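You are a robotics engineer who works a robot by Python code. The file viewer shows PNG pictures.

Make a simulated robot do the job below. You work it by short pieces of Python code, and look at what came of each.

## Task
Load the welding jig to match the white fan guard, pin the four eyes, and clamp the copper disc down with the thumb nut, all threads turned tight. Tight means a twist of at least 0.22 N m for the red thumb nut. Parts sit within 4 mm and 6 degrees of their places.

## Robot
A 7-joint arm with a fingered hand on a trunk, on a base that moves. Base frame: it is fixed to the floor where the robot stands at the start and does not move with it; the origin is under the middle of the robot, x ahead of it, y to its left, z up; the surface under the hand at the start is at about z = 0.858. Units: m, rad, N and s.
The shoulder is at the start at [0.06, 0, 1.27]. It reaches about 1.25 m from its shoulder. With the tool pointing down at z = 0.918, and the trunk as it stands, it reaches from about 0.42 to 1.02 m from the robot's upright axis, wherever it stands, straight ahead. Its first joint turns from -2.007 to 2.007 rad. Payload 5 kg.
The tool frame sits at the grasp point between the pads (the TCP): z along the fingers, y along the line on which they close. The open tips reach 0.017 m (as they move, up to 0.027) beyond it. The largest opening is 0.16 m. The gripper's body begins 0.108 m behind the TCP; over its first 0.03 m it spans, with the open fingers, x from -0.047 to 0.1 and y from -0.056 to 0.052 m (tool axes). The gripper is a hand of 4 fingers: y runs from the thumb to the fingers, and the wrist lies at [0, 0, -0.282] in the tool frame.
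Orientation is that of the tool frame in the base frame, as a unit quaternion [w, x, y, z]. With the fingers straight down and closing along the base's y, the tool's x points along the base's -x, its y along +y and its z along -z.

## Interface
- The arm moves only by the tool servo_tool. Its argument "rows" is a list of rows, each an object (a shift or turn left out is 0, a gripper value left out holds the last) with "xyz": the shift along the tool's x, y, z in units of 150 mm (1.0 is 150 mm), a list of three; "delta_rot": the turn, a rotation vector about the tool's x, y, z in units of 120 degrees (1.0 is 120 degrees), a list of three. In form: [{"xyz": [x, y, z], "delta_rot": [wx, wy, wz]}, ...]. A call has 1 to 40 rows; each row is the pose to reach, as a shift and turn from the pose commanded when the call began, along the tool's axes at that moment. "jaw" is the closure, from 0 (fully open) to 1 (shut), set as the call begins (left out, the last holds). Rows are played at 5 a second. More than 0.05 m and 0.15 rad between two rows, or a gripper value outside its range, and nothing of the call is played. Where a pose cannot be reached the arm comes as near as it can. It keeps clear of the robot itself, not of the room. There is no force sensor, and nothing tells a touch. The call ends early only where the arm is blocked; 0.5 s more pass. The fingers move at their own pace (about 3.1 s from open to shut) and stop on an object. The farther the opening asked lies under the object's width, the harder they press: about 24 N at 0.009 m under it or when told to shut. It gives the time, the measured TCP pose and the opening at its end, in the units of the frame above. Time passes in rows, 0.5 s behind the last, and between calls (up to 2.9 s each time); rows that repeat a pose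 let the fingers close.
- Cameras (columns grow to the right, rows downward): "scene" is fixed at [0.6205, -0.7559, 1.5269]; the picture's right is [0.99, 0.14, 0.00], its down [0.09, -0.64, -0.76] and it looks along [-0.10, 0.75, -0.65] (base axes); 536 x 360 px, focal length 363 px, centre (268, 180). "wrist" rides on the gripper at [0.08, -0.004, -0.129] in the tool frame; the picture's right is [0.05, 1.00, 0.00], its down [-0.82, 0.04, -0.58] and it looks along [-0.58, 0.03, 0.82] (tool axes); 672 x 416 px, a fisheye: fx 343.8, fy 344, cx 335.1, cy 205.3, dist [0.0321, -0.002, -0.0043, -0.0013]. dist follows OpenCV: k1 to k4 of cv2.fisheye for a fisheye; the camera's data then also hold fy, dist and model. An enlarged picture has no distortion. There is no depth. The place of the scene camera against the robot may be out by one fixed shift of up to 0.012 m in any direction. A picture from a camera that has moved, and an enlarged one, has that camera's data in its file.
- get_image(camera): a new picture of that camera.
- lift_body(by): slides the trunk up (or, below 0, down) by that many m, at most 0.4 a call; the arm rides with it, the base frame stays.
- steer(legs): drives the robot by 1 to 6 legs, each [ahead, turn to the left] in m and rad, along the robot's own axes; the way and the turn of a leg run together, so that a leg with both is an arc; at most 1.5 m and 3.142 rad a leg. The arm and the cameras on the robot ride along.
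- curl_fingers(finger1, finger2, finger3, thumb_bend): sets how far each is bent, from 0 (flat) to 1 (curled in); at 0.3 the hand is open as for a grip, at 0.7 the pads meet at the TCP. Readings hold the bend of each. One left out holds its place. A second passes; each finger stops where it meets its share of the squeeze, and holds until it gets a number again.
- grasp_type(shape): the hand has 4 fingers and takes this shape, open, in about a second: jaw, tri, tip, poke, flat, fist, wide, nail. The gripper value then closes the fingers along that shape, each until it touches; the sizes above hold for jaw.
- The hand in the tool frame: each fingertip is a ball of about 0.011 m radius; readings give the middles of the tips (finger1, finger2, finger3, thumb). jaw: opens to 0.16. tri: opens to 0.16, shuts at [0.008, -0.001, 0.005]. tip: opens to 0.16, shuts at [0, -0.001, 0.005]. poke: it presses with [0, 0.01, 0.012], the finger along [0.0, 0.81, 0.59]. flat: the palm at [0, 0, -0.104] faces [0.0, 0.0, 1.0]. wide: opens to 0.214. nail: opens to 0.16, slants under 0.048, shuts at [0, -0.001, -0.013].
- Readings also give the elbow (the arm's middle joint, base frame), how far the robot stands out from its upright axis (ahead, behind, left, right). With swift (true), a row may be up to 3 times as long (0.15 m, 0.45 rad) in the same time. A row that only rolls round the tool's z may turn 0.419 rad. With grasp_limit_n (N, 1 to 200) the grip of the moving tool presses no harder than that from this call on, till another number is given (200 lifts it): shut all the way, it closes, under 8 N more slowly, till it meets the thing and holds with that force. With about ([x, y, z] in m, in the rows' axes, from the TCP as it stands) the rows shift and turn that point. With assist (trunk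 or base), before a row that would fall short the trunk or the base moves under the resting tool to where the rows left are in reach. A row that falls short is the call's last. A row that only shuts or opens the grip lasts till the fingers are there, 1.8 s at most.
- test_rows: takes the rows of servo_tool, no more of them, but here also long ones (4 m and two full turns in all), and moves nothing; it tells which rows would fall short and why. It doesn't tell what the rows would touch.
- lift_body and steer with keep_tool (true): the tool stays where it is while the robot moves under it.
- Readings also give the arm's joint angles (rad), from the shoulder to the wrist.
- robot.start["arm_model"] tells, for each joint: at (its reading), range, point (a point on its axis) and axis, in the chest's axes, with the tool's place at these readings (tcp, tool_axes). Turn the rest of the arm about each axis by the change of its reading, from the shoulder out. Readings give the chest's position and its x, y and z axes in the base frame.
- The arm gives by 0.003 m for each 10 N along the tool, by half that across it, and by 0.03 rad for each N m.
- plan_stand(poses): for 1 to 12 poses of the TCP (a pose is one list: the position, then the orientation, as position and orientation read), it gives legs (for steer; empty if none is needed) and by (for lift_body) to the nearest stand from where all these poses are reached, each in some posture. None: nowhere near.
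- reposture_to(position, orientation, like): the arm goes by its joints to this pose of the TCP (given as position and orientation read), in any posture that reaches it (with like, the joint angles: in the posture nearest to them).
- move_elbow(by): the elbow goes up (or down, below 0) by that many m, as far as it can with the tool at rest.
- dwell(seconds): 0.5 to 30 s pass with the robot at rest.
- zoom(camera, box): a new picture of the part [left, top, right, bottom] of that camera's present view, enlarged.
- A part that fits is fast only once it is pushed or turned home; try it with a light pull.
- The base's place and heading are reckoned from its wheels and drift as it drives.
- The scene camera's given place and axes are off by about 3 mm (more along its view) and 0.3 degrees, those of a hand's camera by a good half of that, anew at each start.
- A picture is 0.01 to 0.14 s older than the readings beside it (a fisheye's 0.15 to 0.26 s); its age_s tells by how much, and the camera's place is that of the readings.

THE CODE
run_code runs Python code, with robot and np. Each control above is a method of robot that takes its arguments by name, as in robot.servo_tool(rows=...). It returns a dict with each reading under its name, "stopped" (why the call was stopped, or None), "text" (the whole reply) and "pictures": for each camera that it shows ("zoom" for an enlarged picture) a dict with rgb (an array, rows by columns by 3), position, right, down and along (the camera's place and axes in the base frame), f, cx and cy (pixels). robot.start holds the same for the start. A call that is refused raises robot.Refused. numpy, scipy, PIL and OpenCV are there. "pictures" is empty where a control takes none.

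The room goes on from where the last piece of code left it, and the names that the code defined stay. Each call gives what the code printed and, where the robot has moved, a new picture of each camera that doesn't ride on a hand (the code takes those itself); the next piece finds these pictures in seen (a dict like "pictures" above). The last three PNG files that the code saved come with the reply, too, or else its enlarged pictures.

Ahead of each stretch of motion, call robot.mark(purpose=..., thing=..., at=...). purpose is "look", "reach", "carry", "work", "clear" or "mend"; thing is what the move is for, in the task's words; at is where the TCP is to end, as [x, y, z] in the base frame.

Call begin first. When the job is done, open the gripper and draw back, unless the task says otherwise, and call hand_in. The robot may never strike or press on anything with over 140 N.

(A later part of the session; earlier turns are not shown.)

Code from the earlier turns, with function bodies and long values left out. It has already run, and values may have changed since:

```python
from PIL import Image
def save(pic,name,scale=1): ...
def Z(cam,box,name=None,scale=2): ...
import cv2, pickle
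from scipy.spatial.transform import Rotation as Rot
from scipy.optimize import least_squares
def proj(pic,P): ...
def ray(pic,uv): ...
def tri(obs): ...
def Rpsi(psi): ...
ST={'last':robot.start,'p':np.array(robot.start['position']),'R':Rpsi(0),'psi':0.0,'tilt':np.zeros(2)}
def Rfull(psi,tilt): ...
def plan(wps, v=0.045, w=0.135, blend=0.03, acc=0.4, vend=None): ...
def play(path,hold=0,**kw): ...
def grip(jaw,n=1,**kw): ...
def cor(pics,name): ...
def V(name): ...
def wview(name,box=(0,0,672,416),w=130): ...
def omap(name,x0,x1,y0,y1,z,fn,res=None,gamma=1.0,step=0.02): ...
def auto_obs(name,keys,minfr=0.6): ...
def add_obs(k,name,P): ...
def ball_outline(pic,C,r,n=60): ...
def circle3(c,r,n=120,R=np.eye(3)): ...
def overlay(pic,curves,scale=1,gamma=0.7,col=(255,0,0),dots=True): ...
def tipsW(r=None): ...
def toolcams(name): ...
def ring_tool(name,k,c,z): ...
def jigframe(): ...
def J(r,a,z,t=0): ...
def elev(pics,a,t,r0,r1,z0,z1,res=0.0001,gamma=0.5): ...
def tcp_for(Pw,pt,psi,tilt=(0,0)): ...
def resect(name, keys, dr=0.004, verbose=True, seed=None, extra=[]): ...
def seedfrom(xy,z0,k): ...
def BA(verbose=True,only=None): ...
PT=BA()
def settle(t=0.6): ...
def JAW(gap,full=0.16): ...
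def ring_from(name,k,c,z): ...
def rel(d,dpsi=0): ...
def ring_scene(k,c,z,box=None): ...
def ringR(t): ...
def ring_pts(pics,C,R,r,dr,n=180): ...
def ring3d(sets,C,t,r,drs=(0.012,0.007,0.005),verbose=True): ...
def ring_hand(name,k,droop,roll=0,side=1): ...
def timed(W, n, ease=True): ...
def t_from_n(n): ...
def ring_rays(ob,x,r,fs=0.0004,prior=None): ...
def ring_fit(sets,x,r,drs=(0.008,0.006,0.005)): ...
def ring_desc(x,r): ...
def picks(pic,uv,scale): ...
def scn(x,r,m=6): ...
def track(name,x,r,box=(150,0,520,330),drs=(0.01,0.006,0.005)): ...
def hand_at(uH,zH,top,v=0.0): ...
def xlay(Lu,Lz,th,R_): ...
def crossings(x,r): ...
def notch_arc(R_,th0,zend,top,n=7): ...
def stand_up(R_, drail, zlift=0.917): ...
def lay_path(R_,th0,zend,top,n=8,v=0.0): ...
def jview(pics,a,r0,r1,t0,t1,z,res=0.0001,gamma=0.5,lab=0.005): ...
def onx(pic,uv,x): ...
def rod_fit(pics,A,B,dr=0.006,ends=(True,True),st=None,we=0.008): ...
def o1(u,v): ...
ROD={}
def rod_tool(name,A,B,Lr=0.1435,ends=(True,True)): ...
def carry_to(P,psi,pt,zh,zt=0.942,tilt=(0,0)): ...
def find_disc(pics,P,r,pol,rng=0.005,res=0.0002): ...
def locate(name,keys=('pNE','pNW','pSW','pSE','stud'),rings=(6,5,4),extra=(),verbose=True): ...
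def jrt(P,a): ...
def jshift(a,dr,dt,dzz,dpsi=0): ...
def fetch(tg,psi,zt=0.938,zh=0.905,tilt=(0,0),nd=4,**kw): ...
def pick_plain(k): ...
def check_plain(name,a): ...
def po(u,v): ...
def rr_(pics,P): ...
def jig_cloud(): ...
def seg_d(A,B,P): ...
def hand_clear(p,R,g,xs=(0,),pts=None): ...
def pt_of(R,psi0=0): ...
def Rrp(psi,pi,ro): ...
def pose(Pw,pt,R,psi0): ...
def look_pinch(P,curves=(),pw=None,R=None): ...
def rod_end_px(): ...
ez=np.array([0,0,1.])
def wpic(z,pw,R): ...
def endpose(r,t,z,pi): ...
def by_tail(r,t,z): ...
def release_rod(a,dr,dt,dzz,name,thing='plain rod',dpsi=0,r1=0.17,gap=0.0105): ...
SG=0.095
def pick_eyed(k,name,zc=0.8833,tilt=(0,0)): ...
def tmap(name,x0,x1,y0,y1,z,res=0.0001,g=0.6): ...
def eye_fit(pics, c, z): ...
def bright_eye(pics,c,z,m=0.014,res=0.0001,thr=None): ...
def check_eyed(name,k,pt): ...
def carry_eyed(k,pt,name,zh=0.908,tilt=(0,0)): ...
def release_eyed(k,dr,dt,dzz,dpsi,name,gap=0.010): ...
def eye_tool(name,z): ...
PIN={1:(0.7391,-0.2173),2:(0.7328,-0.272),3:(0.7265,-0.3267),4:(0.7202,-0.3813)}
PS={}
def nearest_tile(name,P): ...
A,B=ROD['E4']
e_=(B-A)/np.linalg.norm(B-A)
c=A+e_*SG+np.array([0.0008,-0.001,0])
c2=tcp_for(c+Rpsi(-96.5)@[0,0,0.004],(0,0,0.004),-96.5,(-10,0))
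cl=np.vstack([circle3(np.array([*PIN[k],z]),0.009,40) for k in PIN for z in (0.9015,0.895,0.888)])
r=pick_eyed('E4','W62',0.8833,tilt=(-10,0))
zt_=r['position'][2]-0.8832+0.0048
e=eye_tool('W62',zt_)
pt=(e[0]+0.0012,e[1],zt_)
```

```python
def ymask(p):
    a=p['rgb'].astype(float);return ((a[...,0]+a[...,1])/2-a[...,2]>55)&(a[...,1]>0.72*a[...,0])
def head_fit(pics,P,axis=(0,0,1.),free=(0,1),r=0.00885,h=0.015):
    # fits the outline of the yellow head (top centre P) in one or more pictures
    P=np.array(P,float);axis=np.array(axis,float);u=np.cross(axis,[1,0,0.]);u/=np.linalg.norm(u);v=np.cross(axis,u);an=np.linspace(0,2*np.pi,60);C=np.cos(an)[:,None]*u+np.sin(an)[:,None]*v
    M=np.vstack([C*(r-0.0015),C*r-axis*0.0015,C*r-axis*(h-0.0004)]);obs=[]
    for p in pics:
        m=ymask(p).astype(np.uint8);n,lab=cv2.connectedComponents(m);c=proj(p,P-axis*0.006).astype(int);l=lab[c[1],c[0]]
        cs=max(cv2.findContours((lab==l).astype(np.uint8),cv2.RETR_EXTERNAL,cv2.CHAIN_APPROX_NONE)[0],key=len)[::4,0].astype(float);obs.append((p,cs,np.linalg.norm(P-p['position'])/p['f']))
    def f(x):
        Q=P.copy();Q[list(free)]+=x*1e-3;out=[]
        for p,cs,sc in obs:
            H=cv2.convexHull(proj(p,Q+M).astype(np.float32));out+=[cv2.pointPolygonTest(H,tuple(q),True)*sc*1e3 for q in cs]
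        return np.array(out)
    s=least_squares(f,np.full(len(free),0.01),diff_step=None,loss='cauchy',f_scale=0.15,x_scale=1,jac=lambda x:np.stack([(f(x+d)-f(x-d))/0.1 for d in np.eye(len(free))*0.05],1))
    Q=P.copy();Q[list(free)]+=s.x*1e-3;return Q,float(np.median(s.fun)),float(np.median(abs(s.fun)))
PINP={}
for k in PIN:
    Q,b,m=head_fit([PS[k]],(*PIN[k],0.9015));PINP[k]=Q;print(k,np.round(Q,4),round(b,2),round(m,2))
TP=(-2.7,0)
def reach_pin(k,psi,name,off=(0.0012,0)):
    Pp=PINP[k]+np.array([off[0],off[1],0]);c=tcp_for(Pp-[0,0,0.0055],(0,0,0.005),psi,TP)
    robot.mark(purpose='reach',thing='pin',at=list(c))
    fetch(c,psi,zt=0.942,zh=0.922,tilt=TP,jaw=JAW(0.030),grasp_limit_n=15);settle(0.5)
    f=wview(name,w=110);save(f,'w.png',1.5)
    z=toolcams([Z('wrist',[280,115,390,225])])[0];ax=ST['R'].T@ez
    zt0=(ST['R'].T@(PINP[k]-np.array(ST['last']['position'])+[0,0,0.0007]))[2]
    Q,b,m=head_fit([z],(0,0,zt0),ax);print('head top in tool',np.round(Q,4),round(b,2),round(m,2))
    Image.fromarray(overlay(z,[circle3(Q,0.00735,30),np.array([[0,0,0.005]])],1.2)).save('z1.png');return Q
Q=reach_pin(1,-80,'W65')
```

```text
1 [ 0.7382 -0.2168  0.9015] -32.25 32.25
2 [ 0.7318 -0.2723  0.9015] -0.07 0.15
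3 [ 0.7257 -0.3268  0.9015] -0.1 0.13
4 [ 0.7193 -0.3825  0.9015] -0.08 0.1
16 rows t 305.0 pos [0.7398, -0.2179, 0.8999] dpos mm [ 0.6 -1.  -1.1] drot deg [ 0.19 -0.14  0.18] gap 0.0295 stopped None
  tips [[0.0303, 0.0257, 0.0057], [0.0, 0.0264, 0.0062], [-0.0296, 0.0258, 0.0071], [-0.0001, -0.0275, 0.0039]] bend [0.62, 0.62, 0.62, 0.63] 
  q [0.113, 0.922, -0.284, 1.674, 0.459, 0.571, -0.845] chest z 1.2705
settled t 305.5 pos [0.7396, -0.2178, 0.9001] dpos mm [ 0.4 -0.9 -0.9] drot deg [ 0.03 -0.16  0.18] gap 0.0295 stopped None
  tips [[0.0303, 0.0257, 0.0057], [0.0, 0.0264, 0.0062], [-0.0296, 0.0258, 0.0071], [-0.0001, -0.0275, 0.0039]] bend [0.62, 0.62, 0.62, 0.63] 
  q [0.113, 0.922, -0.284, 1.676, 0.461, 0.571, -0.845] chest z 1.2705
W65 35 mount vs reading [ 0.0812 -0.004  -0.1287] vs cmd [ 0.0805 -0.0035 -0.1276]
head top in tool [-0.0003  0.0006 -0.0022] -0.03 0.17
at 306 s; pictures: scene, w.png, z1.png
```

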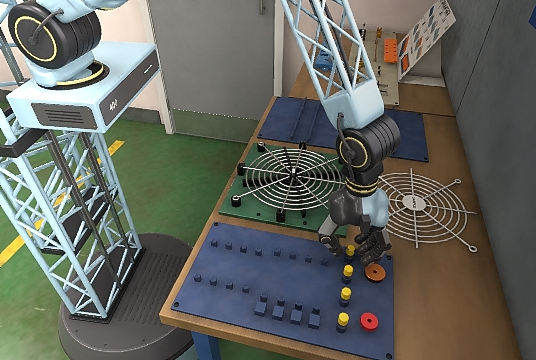

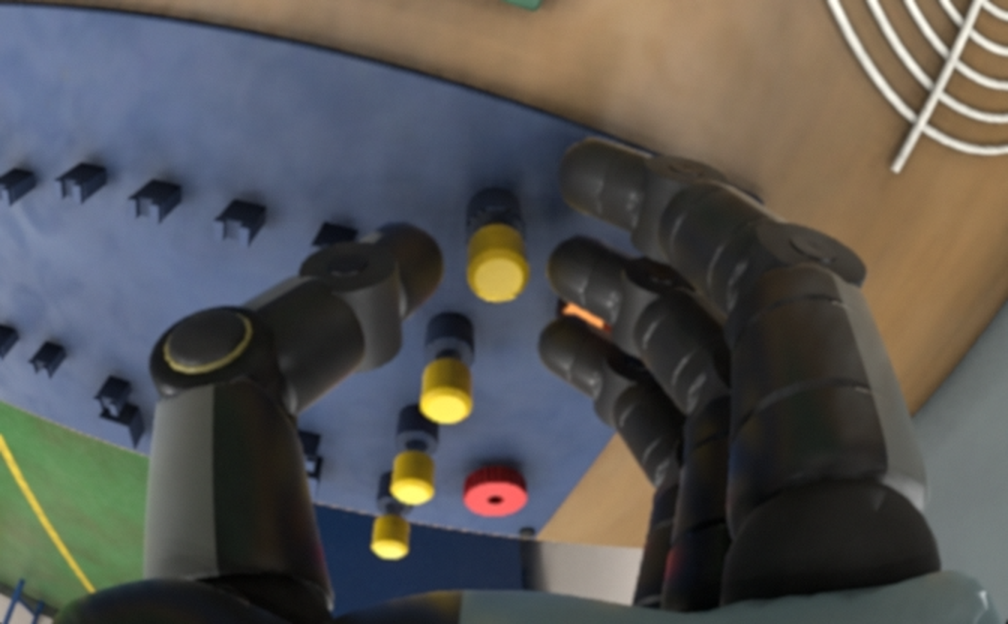

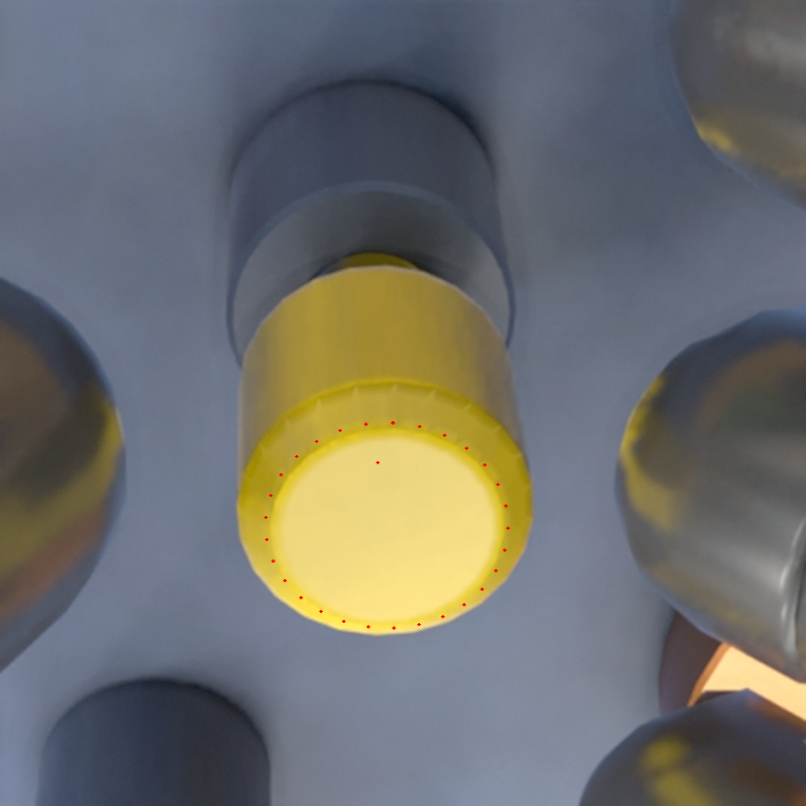

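```python
def carry_pin(k,psi,Q,zh=0.9345,zt=0.948,err=(-0.0012,0.0003,0)):
    ax=ST['R'].T@ez;tip=Q-ax*0.043;tip[1]-=Q[1]*0.5
    tg=tcp_for(np.r_[PT[k][:2],0.8915]-np.array(err),tip,psi,TP);p0=ST['p'].copy();d=psi-ST['psi'];e=np.sign(d)*min(abs(d)*0.1,2)
    robot.mark(purpose='carry',thing='pin',at=[tg[0],tg[1],0.902])
    up=np.array([(p0[0],p0[1],p0[2]+h,ST['psi'],*TP) for h in (0.003,0.010,0.020)])
    keep=dict(ST);ST.update(p=up[-1,:3].copy())
    a=plan([(p0[0],p0[1],zt,ST['psi']+e*0.5,*TP),(tg[0],tg[1],zt,psi-e,*TP),(tg[0],tg[1],zh,psi,*TP)],vend=0.2,blend=0.018,acc=0.3);ST.update(keep)
    play(np.vstack([up,a]));settle(0.5)
def see_pin(k,name):
    f=wview(name,w=110);save(f,'w.png',1.5)
    o,pw_,Rw=locate(name,keys=['stud'],verbose=False)
    zw=Z('wrist',[295,110,375,210]);zw=wpic(zw,pw_,Rw)
    s=robot.get_image(camera='scene')['pictures']['scene'];u=proj(s,PT[k]+[0,0,0.02])
    zs=cor([Z('scene',[int(u[0]-14),int(u[1]-16),int(u[0]+14),int(u[1]+12)])],'S')[0]
    cv=[circle3(PT[k],0.0044,16),circle3(PT[k],0.0125,40),np.linspace(PT[k],PT[k]+[0,0,0.05],11)]
    a=overlay(zw,cv,1,0.6);b=overlay(zs,cv,1,0.7);sc=840/a.shape[0],840/b.shape[0]
    Image.fromarray(overlay(zw,cv,sc[0],0.6)).save('z1.png');Image.fromarray(overlay(zs,cv,sc[1],0.7)).save('z2.png');print('scales',sc)
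    return zw,zs,pw_,Rw,sc
r=grip(JAW(0.010),2,grasp_limit_n=15)
assert 0.013<r['finger_gap']<0.02
carry_pin('pSE',-80,Q)
zw,zs,pw_,Rw,sc=see_pin('pSE','W66')
```

```text
2 rows t 307.1 pos [0.7397, -0.2178, 0.8999] dpos mm [ 0.5 -0.9 -1.1] drot deg [ 0.03 -0.16  0.18] gap 0.013 stopped None
  tips [[0.0299, 0.0112, 0.005], [0.0004, 0.0202, 0.0073], [-0.0303, 0.0122, 0.0054], [-0.0005, -0.0168, 0.003]] bend [0.7, 0.65, 0.7, 0.67] 
  q [0.113, 0.922, -0.283, 1.676, 0.461, 0.571, -0.845] chest z 1.2705
Traceback (most recent call last):
  File "code111", line 20, in <module>
    assert 0.013<r['finger_gap']<0.02
           ^^^^^^^^^^^^^^^^^^^^^^^^^^
AssertionError
at 307 s; pictures: scene
```

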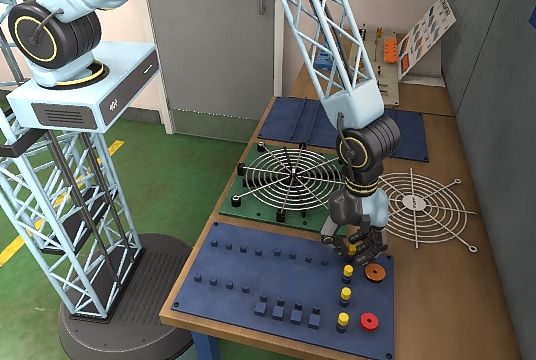

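```python
z=toolcams([Z('wrist',[280,115,390,225])])[0];ax=ST['R'].T@ez;tp=np.array(ST['last']['fingertips'])
Image.fromarray(overlay(z,[circle3(Q,0.00735,30),ball_outline(z,tp[1],0.011),ball_outline(z,tp[3],0.013)],1.2)).save('z1.png')
s=robot.get_image(camera='scene')['pictures']['scene'];P=PINP[1];u=proj(s,P-[0,0,0.012]);zs=cor([Z('scene',[int(u[0]-20),int(u[1]-18),int(u[0]+20),int(u[1]+18)])],'S')[0]
Image.fromarray(overlay(zs,[circle3(P,0.009,30),circle3(P-[0,0,0.015],0.009,30)],1.6)).save('z2.png')
```

```text
at 307 s; pictures: z1.png, z2.png
```

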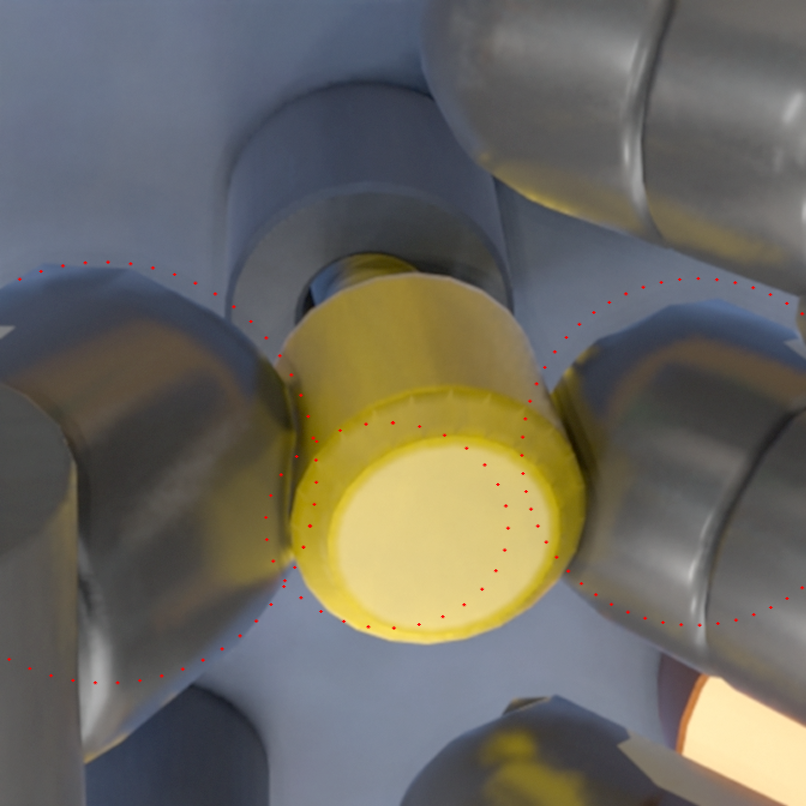

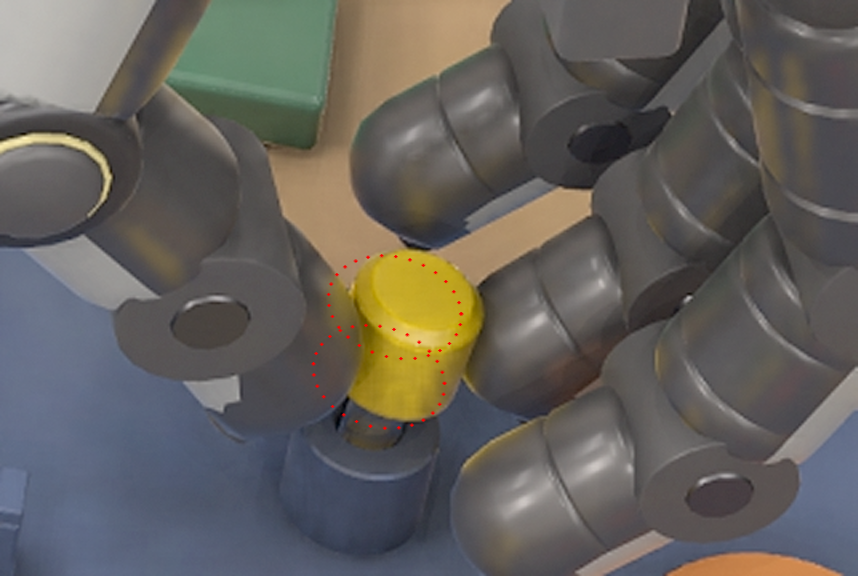

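```python
def carry_pin(k,psi,tip,tilt,zt=0.948,err=(-0.0012,0.0003,-0.0015),ztip=0.8925):
    tg=tcp_for(np.r_[PT[k][:2],ztip]-np.array(err),tip,psi,tilt);p0=ST['p'].copy();d=psi-ST['psi'];e=np.sign(d)*min(abs(d)*0.1,2);t0=ST['tilt'].copy()
    robot.mark(purpose='carry',thing='pin',at=[tg[0],tg[1],0.902])
    up=np.array([(p0[0],p0[1],p0[2]+h,ST['psi'],*t0) for h in (0.003,0.010,0.020)])
    keep=dict(ST);ST.update(p=up[-1,:3].copy())
    a=plan([(p0[0],p0[1],zt,ST['psi']+e*0.5,*t0),(tg[0],tg[1],zt,psi-e,*tilt),(*tg,psi,*tilt)],vend=0.2,blend=0.018,acc=0.3);ST.update(keep)
    play(np.vstack([up,a]));settle(0.5)
carry_pin('pSE',-80,np.array([0,-0.0015,0.0407]),(-7,0))
zw,zs,pw_,Rw,sc=see_pin('pSE','W66')
```

```text
10 rows t 309.7 pos [0.7005, -0.1046, 0.9332] dpos mm [-0.6  0.5 -1.4] drot deg [-0.17  0.17  0.18] gap 0.0121 stopped None
  tips [[0.0303, 0.0127, 0.006], [-0.0003, 0.0189, 0.0057], [-0.0301, 0.0144, 0.0062], [-0.0003, -0.0189, 0.004]] bend [0.69, 0.66, 0.69, 0.67] 
  q [0.007, 0.763, -0.222, 1.927, 0.531, 0.396, -0.817] chest z 1.271
settled t 310.2 pos [0.7006, -0.1047, 0.9332] dpos mm [-0.5  0.4 -1.4] drot deg [-0.18  0.17  0.25] gap 0.0105 stopped None
  tips [[0.03, 0.0122, 0.0056], [0.0004, 0.0185, 0.0062], [-0.0308, 0.0129, 0.0064], [-0.0003, -0.0189, 0.004]] bend [0.69, 0.66, 0.69, 0.67] 
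  q [0.009, 0.763, -0.222, 1.927, 0.532, 0.396, -0.817] chest z 1.271
W66 35 mount vs reading [ 0.0805 -0.0048 -0.1314] vs cmd [ 0.0806 -0.0055 -0.1303]
  ring pts 64 res mm [] tool minus cmd mm [-0.9  0.8 -0.5] rot [-0.23  0.38  0.31]
scales (1.25, 2.3333333333333335)
at 310 s; pictures: scene, w.png, z1.png, z2.png
```

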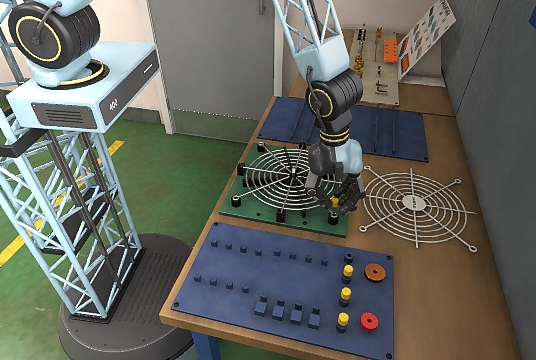

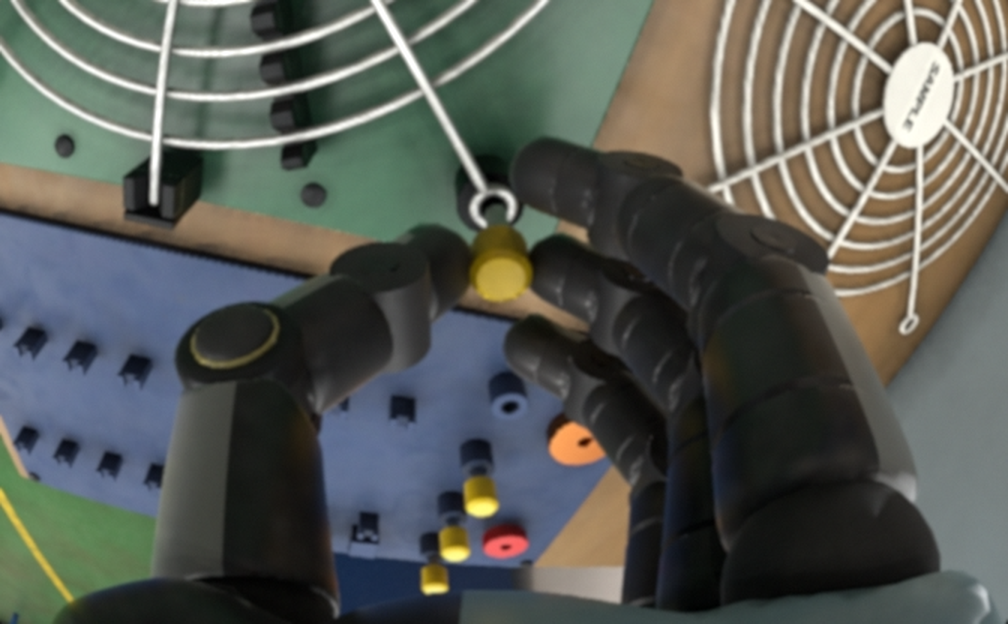

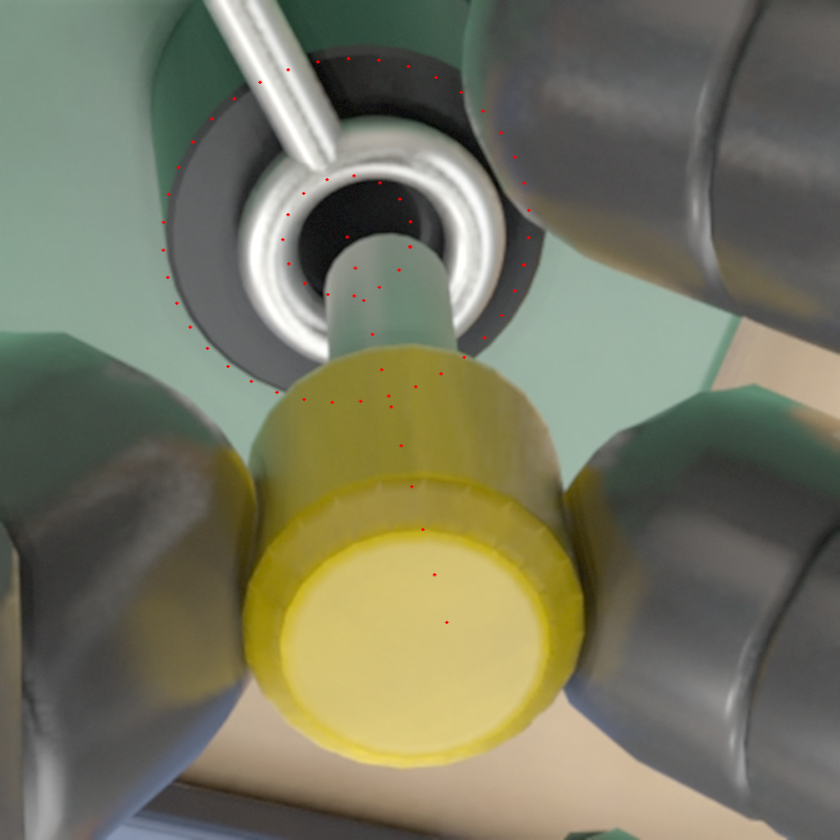

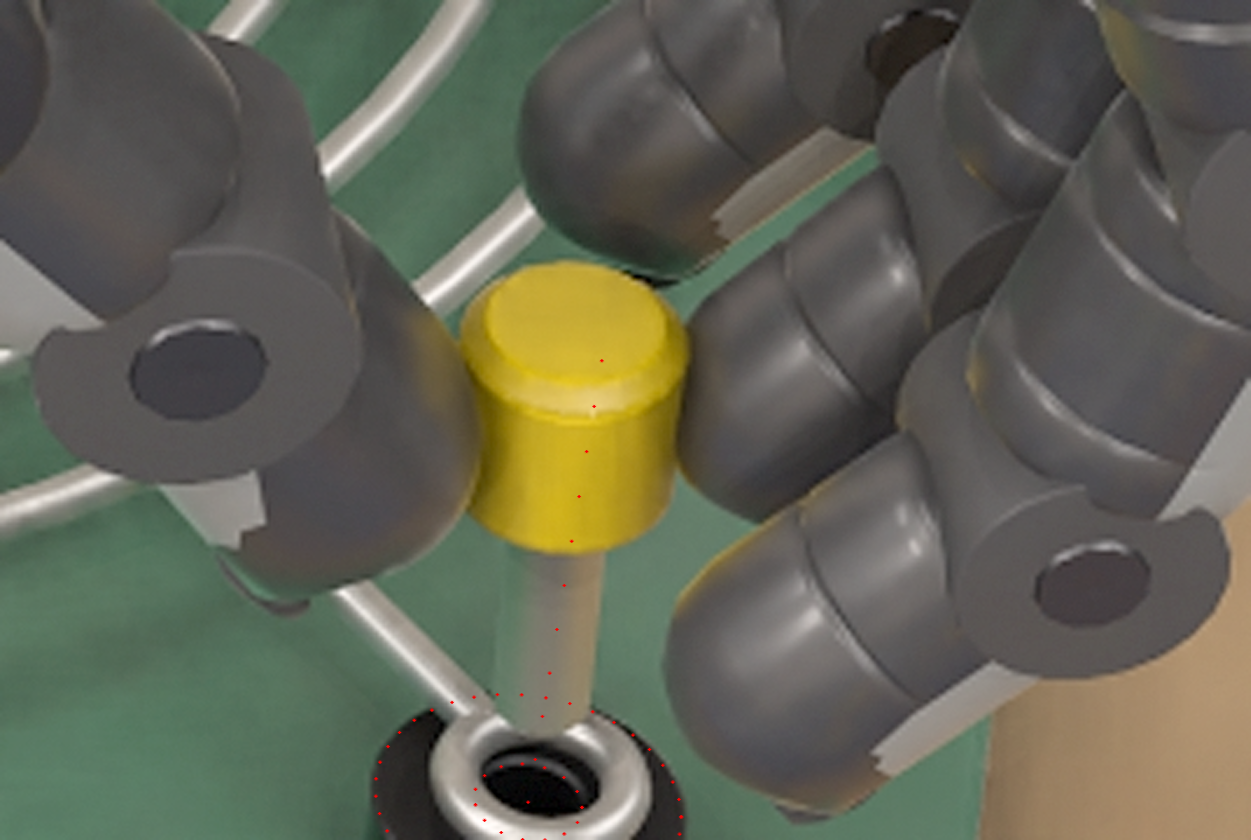

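```python
def fix_on(pic,P,uv):
    # shifts the camera across its view so that P falls on pixel uv
    d=ray(pic,np.array(uv,float));v=P-pic['position'];return dict(pic,position=pic['position']+v-d*(v@d))
def pin_tri(k,wpost,wtop,wtip,stop_,stip,spost=None):
    w=fix_on(zw,PT[k],np.array(wpost)/sc[0]);s_=zs if spost is None else fix_on(zs,PT[k],np.array(spost)/sc[1])
    Tp,r1=tri([(w,np.array(wtop)/sc[0]),(s_,np.array(stop_)/sc[1])]);Tt,r2=tri([(w,np.array(wtip)/sc[0]),(s_,np.array(stip)/sc[1])])
    a=(Tp-Tt)/np.linalg.norm(Tp-Tt);R0=Rpsi(ST['psi'])
    print('top-post mm',np.round((Tp-PT[k])*1e3,1),np.round(r1*1e3,2),'tip-post',np.round((Tt-PT[k])*1e3,1),np.round(r2*1e3,2),'len',round(np.linalg.norm(Tp-Tt)*1e3,1))
    print('axis lean (level tool x,y) deg',np.round(np.degrees((R0.T@a)[:2]),1),'top in tool',np.round(Rw.T@(Tp-pw_),4),'tip in tool',np.round(Rw.T@(Tt-pw_),4));return Tp,Tt,a
print(proj(zw,PT['pSE'])*sc[0],proj(zs,PT['pSE'])*sc[1])
Tp,Tt,a=pin_tri('pSE',(356,229),(415,643),(388,295),(575,322),(543,688))
```

```text
[346.82831702 236.36808714] [526.93895876 800.95273584]
top-post mm [-2.7 -0.  53.7] [0.18 0.18] tip-post [ 0.2  1.  12.3] [0.34 0.34] len 41.6
axis lean (level tool x,y) deg [-0.6 -4.1] top in tool [ 0.0001  0.0009 -0.0036] tip in tool [ 0.0003 -0.0013  0.0379]
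at 310 s; pictures: none, as the robot has not moved
```

```python
def pin_pose(k,Tt,a,Tp):
    # command that stands the pin upright with its tip centre over the hole, at the present height
    Rc=Rot.align_vectors([ez],[a])[0].as_matrix();R=Rc@ST['R'];x=pt_of(R,ST['psi'])
    p=np.r_[PT[k][:2],Tt[2]]+Rc@(ST['p']-Tt);return np.r_[p,x]
B0=pin_pose('pSE',Tt,a,Tp);print(np.round(B0,4))
def dn(B,d): return np.r_[B[:2],B[2]-d,B[3:]]
robot.mark(purpose='work',thing='pin',at=list(dn(B0,0.034)[:3]))
cur=np.r_[ST['p'],ST['psi'],ST['tilt']]
play(np.array([dn((cur+B0)/2,0.0005),dn(B0,0.002),dn(B0,0.005),dn(B0,0.009),dn(B0,0.013),dn(B0,0.016)]))
settle(0.5)
zw,zs,pw_,Rw,sc=see_pin('pSE','W67')
```

```text
[  0.7035  -0.1052   0.9347 -79.9619  -2.8808  -0.6237]
6 rows t 312.0 pos [0.7033, -0.106, 0.9185] dpos mm [-0.2 -0.8 -0.2] drot deg [0.08 0.13 0.3 ] gap 0.0104 stopped None
  tips [[0.0296, 0.0128, 0.0059], [0.0004, 0.0185, 0.0062], [-0.03, 0.0137, 0.0062], [-0.0003, -0.0189, 0.004]] bend [0.69, 0.66, 0.69, 0.67] 
  q [-0.056, 0.82, -0.288, 1.866, 0.487, 0.475, -0.744] chest z 1.271
settled t 312.5 pos [0.7032, -0.106, 0.9185] dpos mm [-0.3 -0.8 -0.2] drot deg [0.08 0.13 0.3 ] gap 0.0121 stopped None
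  tips [[0.0294, 0.0134, 0.0055], [0.0002, 0.0188, 0.0056], [-0.03, 0.0137, 0.0062], [-0.0003, -0.0189, 0.004]] bend [0.69, 0.66, 0.68, 0.67] 
  q [-0.056, 0.82, -0.288, 1.866, 0.487, 0.475, -0.744] chest z 1.271
W67 35 mount vs reading [ 0.0819 -0.0042 -0.1284] vs cmd [ 0.0809 -0.0041 -0.1284]
  ring pts 48 res mm [] tool minus cmd mm [-0.8  0.5 -1.6] rot [0.11 0.3  0.26]
scales (1.25, 2.3333333333333335)
at 312 s; pictures: scene, w.png, z1.png, z2.png
```

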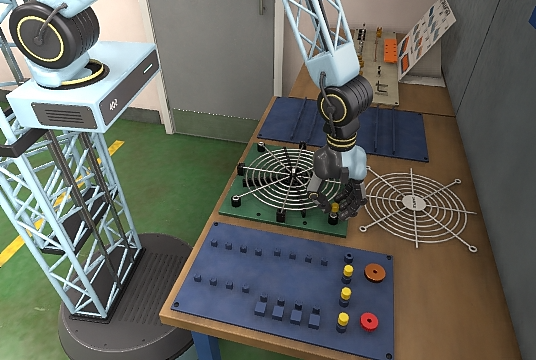

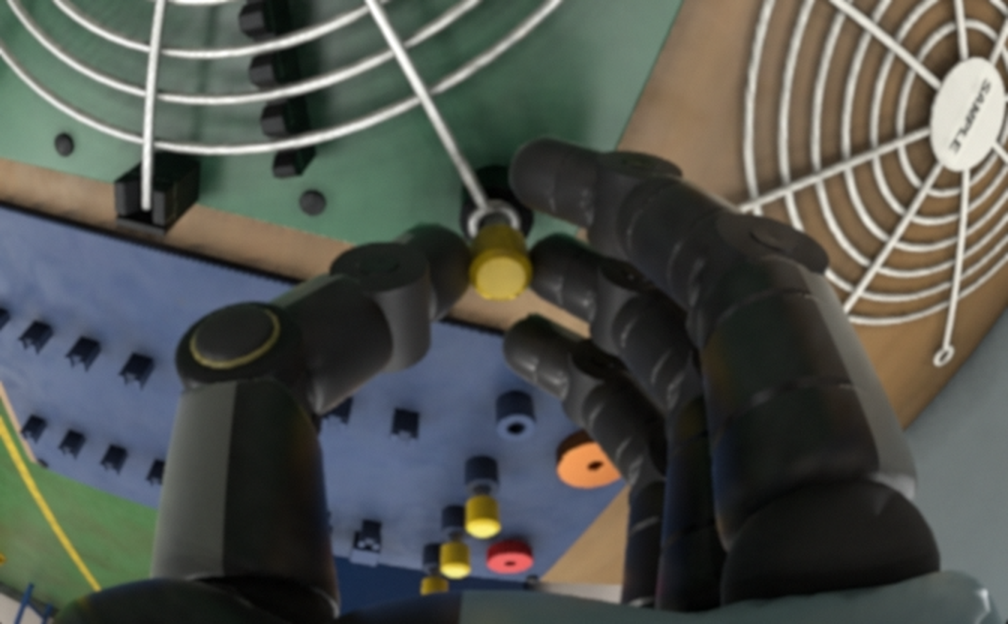

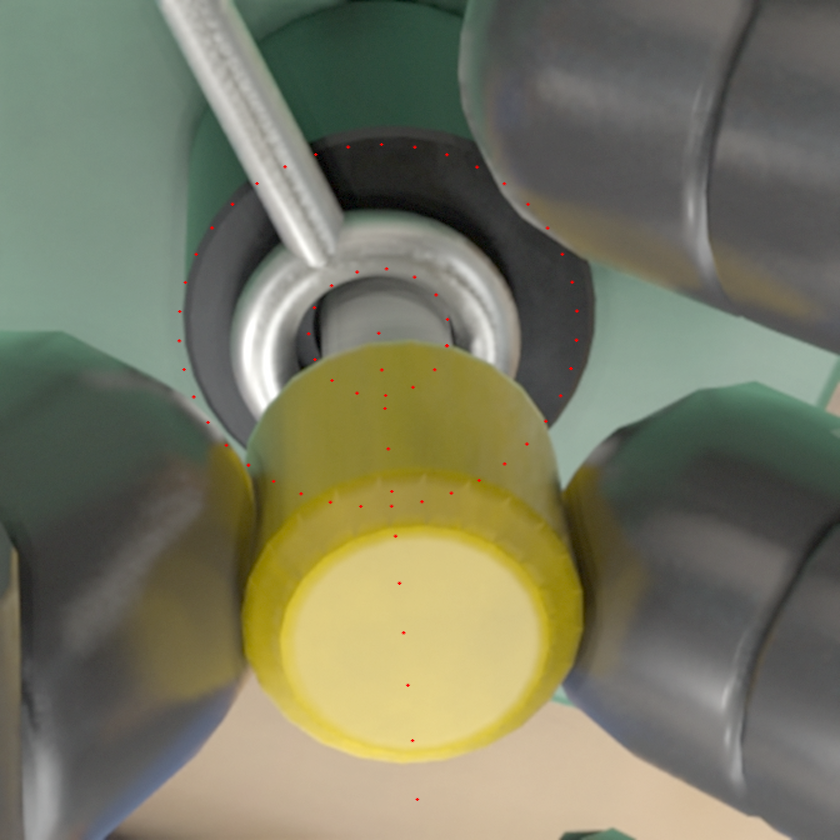

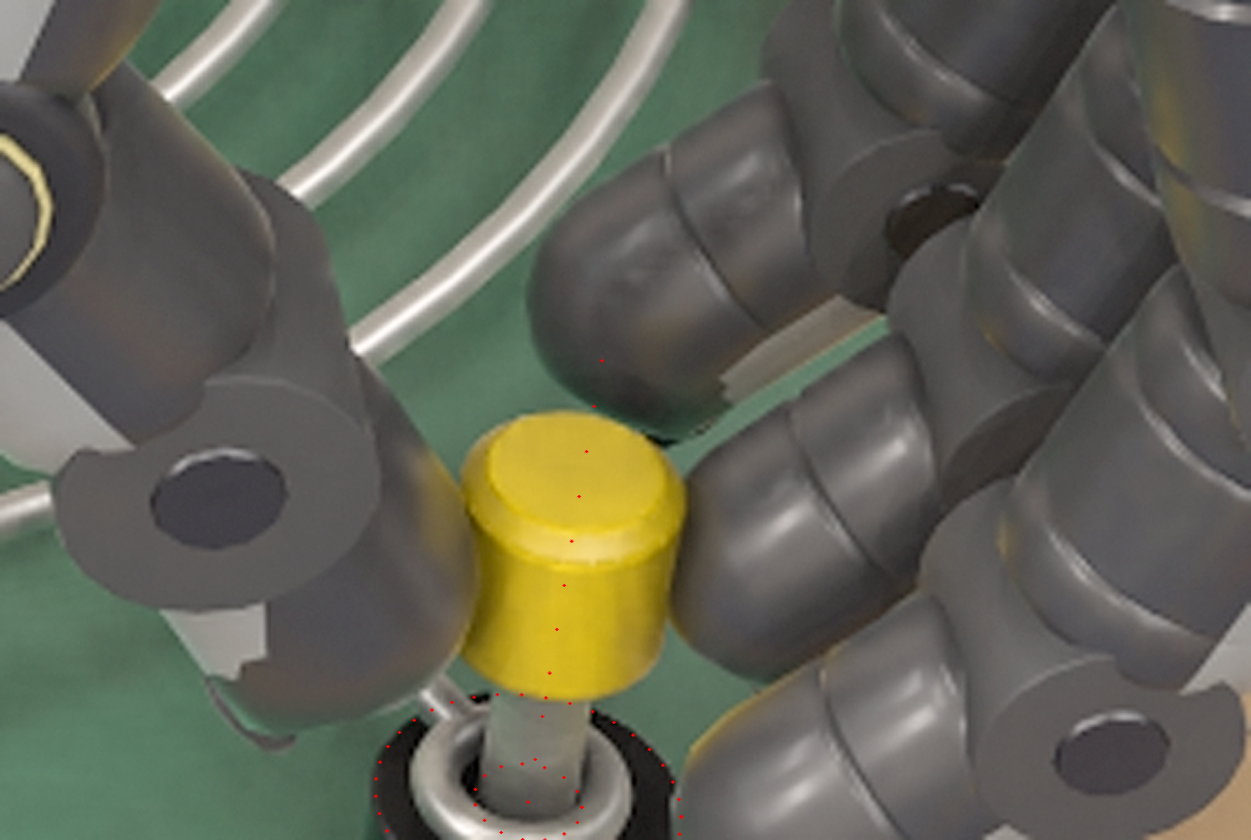

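```python
play(np.array([dn(B0,d) for d in (0.019,0.024,0.029,0.033,0.035)]))
settle(0.5)
zw,zs,pw_,Rw,sc=see_pin('pSE','W68')
def top_from_scene(k):
    s=robot.get_image(camera='scene')['pictures']['scene'];u=proj(s,PT[k]+[0,0,0.008]);z=cor([Z('scene',[int(u[0]-13),int(u[1]-13),int(u[0]+13),int(u[1]+13)])],'S')[0]
    Image.fromarray(overlay(z,[circle3(PT[k],0.0125,40),circle3(PT[k]+[0,0,0.0043],0.00885,30),circle3(PT[k]+[0,0,0.0203],0.007,30)],840/z['rgb'].shape[0])).save('z2.png');return z
z=top_from_scene('pSE')
```

```text
5 rows t 314.0 pos [0.7041, -0.1048, 0.8998] dpos mm [0.6 0.4 0.1] drot deg [0.08 0.13 0.3 ] gap 0.0108 stopped None
  tips [[0.0299, 0.0117, 0.0048], [-0.0004, 0.0182, 0.0065], [-0.03, 0.0137, 0.0062], [0.0001, -0.0181, 0.0038]] bend [0.69, 0.66, 0.69, 0.67] 
  q [-0.044, 0.85, -0.269, 1.857, 0.494, 0.45, -0.749] chest z 1.271
settled t 314.6 pos [0.7041, -0.1047, 0.8998] dpos mm [0.6 0.5 0.1] drot deg [0.08 0.13 0.3 ] gap 0.0121 stopped None
  tips [[0.0301, 0.0135, 0.0061], [-0.0004, 0.0182, 0.0065], [-0.03, 0.0137, 0.0062], [0.0001, -0.0181, 0.0038]] bend [0.69, 0.66, 0.68, 0.67] 
  q [-0.044, 0.85, -0.269, 1.857, 0.494, 0.449, -0.749] chest z 1.271
W68 35 mount vs reading [ 0.081  -0.0049 -0.1291] vs cmd [ 0.0811 -0.0036 -0.1293]
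  ring pts 42 res mm [] tool minus cmd mm [-0.4  1.2 -1.2] rot [0.12 0.32 0.3 ]
scales (1.25, 2.3333333333333335)
at 315 s; pictures: scene, w.png, z1.png, z2.png
```

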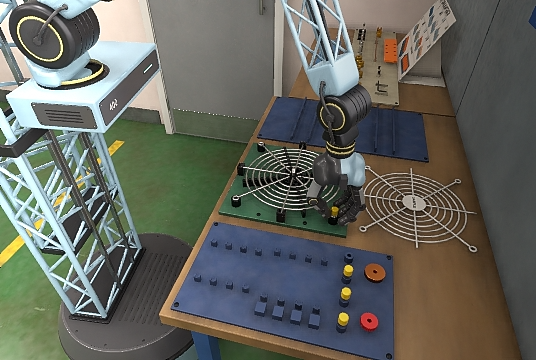

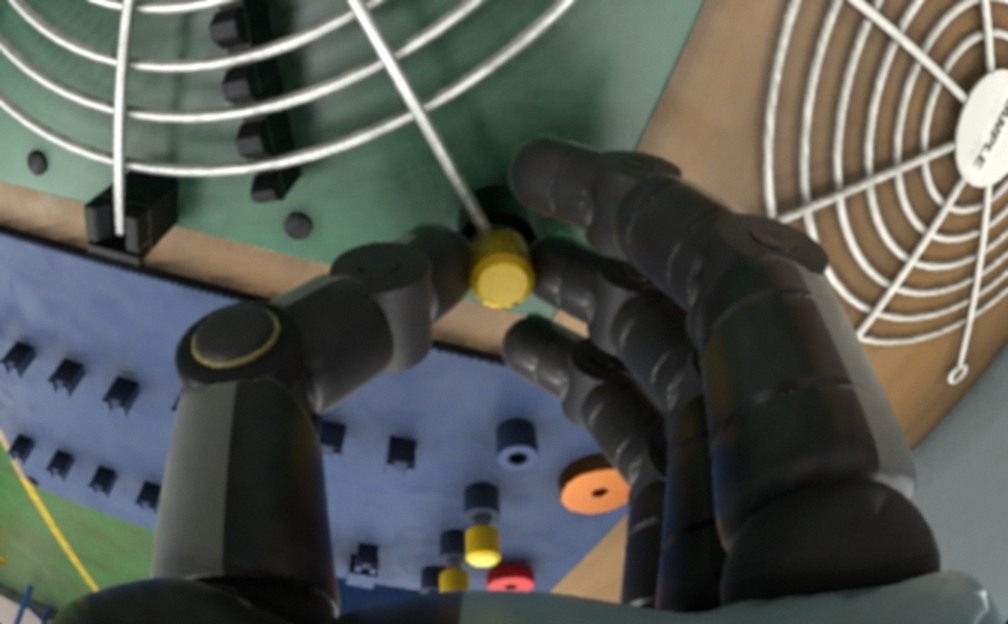

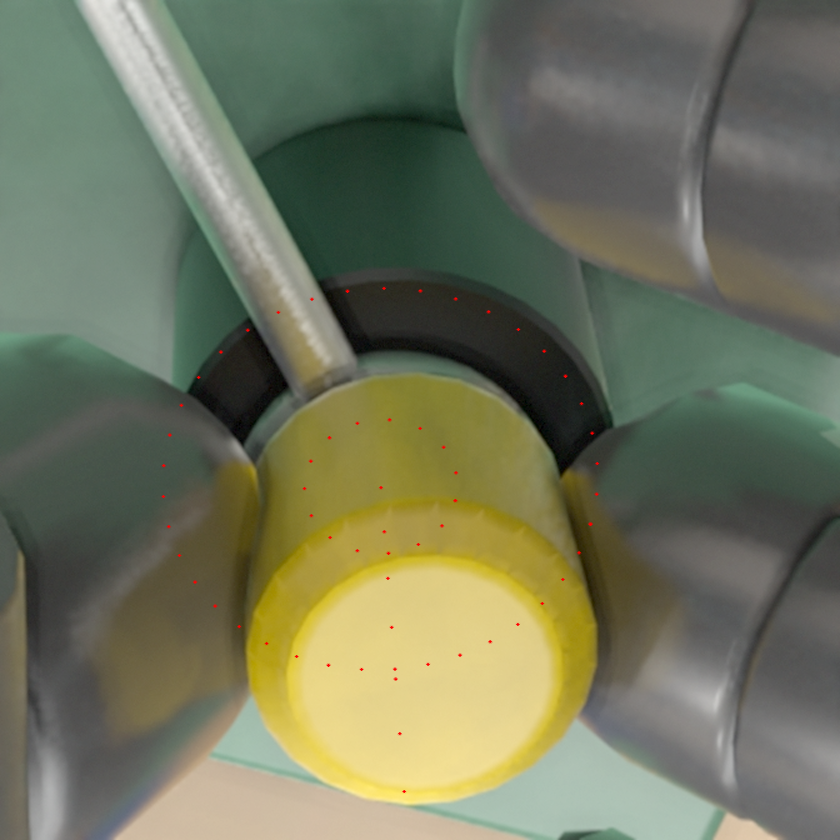

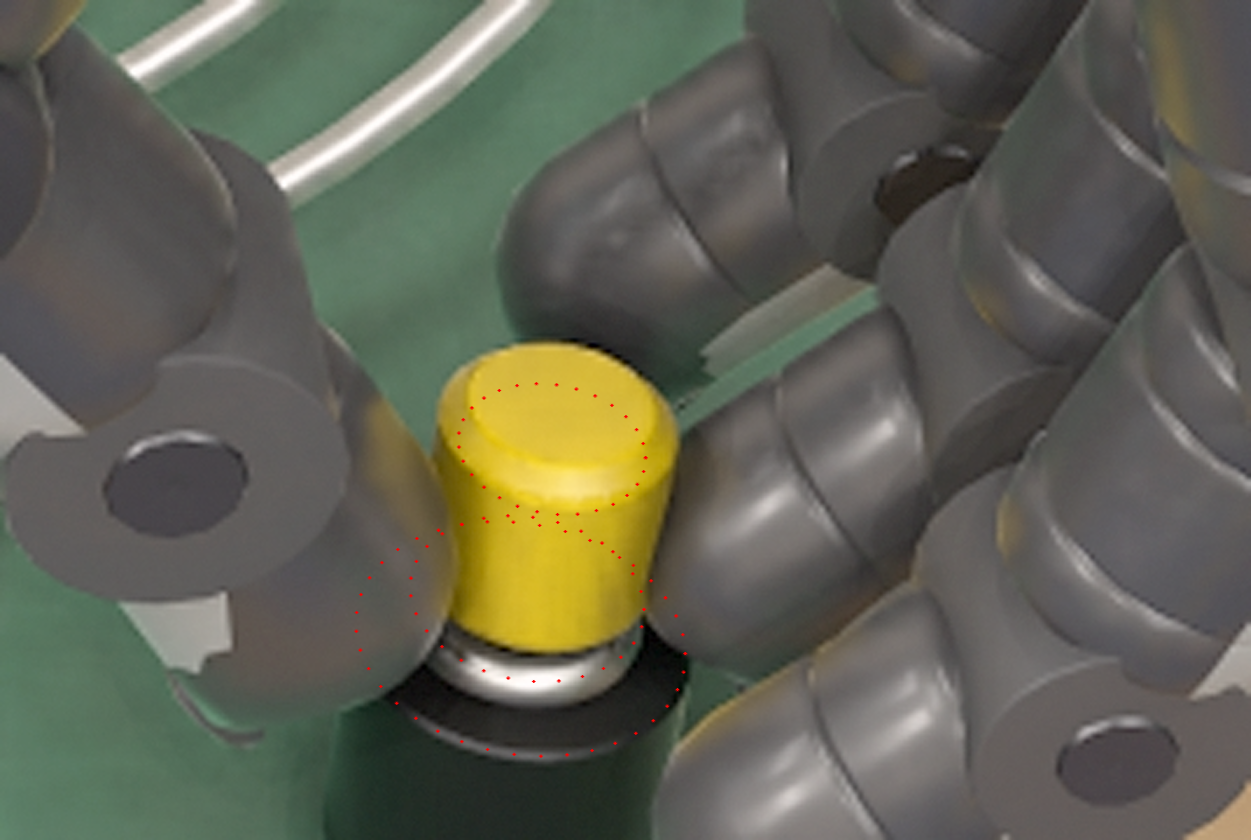

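```python
print(proj(zw,PT['pSE'])*sc[0])
w=fix_on(zw,PT['pSE'],np.array((393,473))/sc[0])
Tp,r1=tri([(w,np.array((425,671))/sc[0]),(z,np.array((563,403))/(840/360))]);print('top-post',np.round((Tp-PT['pSE'])*1e3,1),r1,np.round(Rw.T@(Tp-pw_),4))
# pins in the tray: triangulate pin 2 and 3 tops from the scene and the wrist view W65
for nm in ('W65','W66','W67','W68'):
    for k in (2,3):
        b=nearest_tile(nm,PINP[k]-[0,0,0.007])
        try:
            Qk,b_,m=head_fit([PS[k],b],PINP[k],free=(0,1,2),h=0.016);print(nm,k,np.round(Qk,4),round(b_,2),round(m,2))
        except Exception as e: print(nm,k,e)
P=PINP[3];p=PS[3]
cv=[circle3(P,0.007,30),circle3(P-[0,0,0.016],0.00885,30),circle3(P-[0,0,0.027],0.0105,30),circle3(P-[0,0,0.043],0.0105,30)]
Image.fromarray(overlay(p,cv,2.4)).save('z1.png')
u=proj(s,J(0.2,315,0.86));z2_=cor([Z('scene',[int(u[0]-22),int(u[1]-26),int(u[0]+18),int(u[1]+8)])],'S')[0]
Image.fromarray(overlay(z2_,[circle3(PT['pSE'],0.0128,40),circle3(np.r_[PT['pSE'][:2],0.8635],0.0128,40)],2.2,0.5)).save('z2.png')
```

```text
[380.39420764 487.05879039]
top-post [ 0.4  1.8 23.3] [0.00012953 0.00012953] [ 0.0013  0.0012 -0.0088]
W65 2 [ 0.732  -0.272   0.9027] 0.09 0.66
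W65 3 [ 0.7257 -0.3273  0.9021] -0.15 0.59
W66 2 [ 0.7321 -0.2721  0.903 ] -0.07 0.22
W66 3 [ 0.7257 -0.3278  0.9029] -0.12 0.18
W67 2 [ 0.7322 -0.2712  0.9018] -0.09 0.5
W67 3 [ 0.7258 -0.3269  0.9016] -0.12 0.4
W68 2 [ 0.7321 -0.2716  0.9022] -0.1 0.42
W68 3 [ 0.7257 -0.3272  0.902 ] 0.01 0.35
at 315 s; pictures: z1.png, z2.png
```

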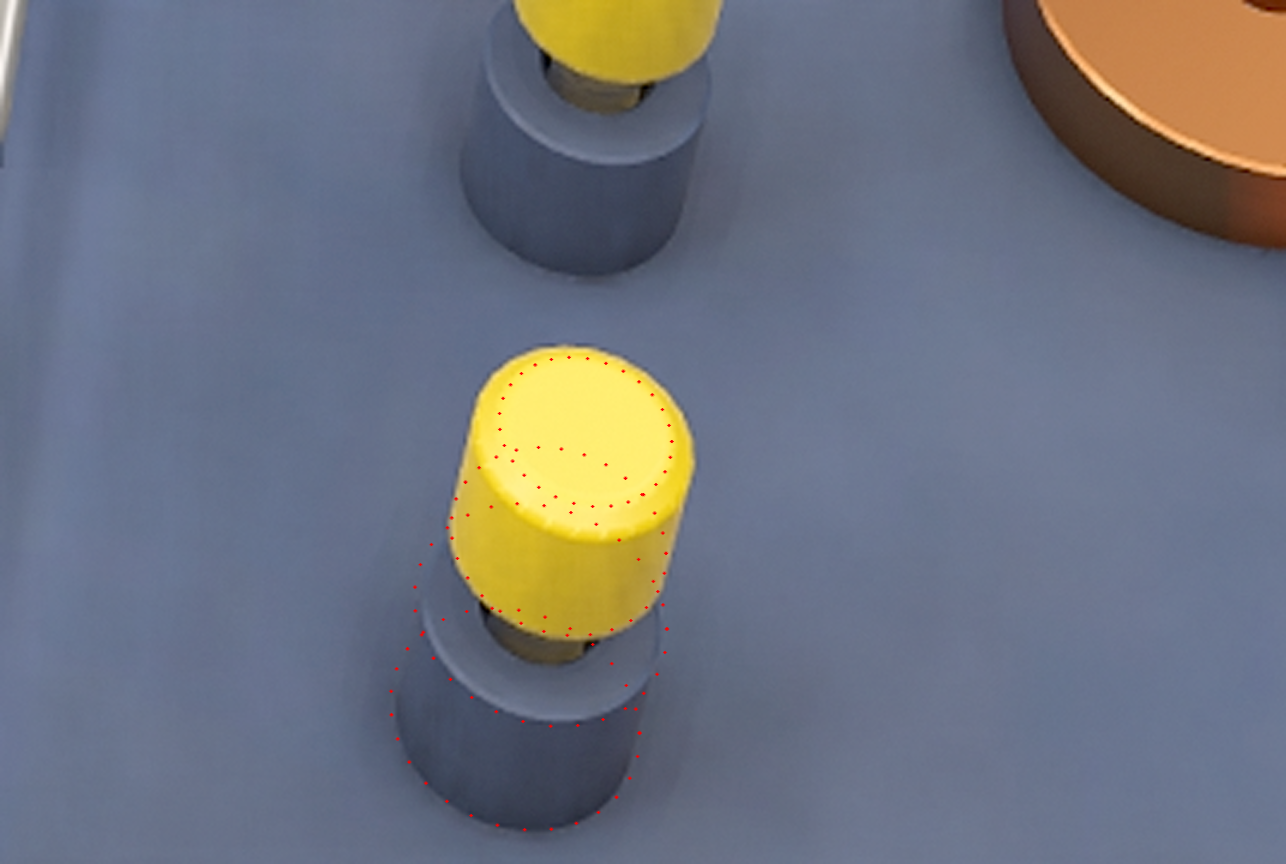

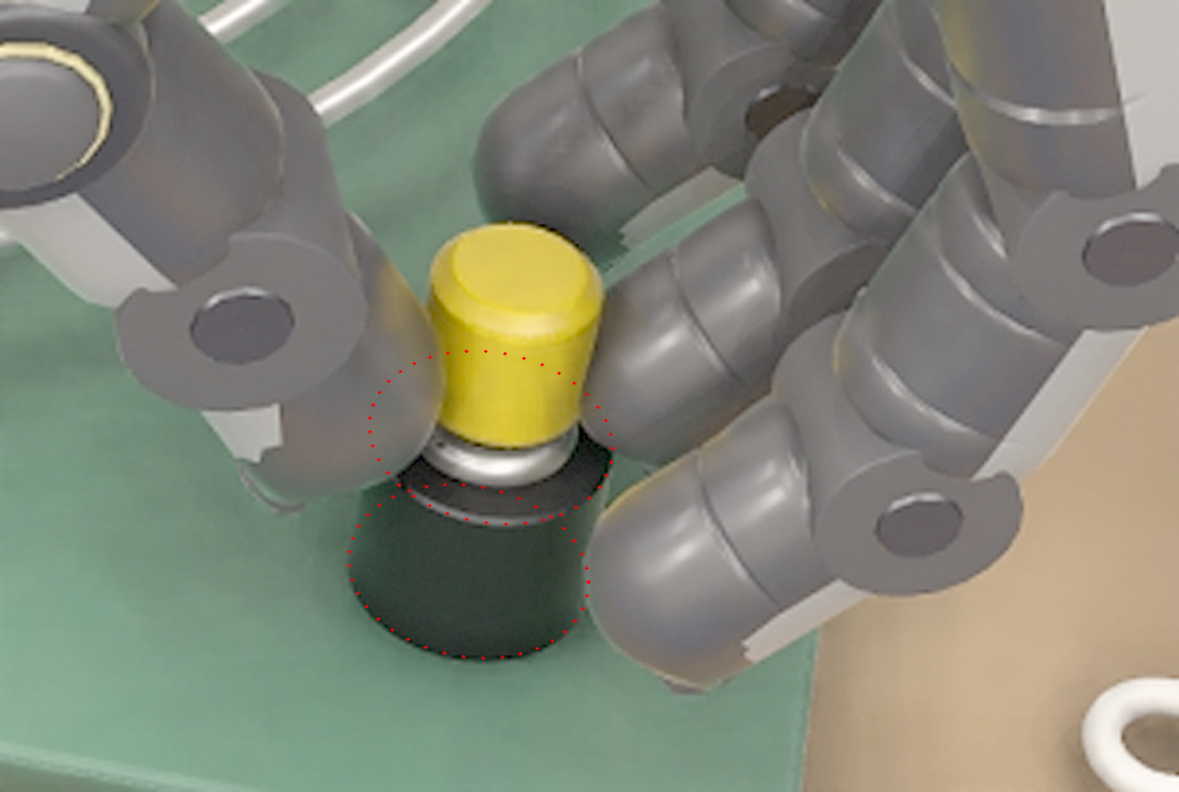

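```python
robot.mark(purpose='work',thing='pin',at=list(dn(B0,0.031)[:3]))
play(np.array([dn(B0,d) for d in (0.033,0.031)])-np.array([0.0003,0.0008,0,0,0,0]))
z=top_from_scene('pSE')
```

```text
2 rows t 315.5 pos [0.705, -0.1066, 0.9042] dpos mm [ 1.8 -0.6  0.5] drot deg [0.08 0.13 0.3 ] gap 0.0106 stopped None
  tips [[0.0301, 0.0129, 0.0047], [-0.0002, 0.0176, 0.0065], [-0.03, 0.0137, 0.0062], [0.0, -0.0195, 0.0037]] bend [0.69, 0.66, 0.68, 0.67] 
  q [-0.044, 0.843, -0.272, 1.859, 0.49, 0.456, -0.749] chest z 1.271
at 316 s; pictures: scene, z2.png
```

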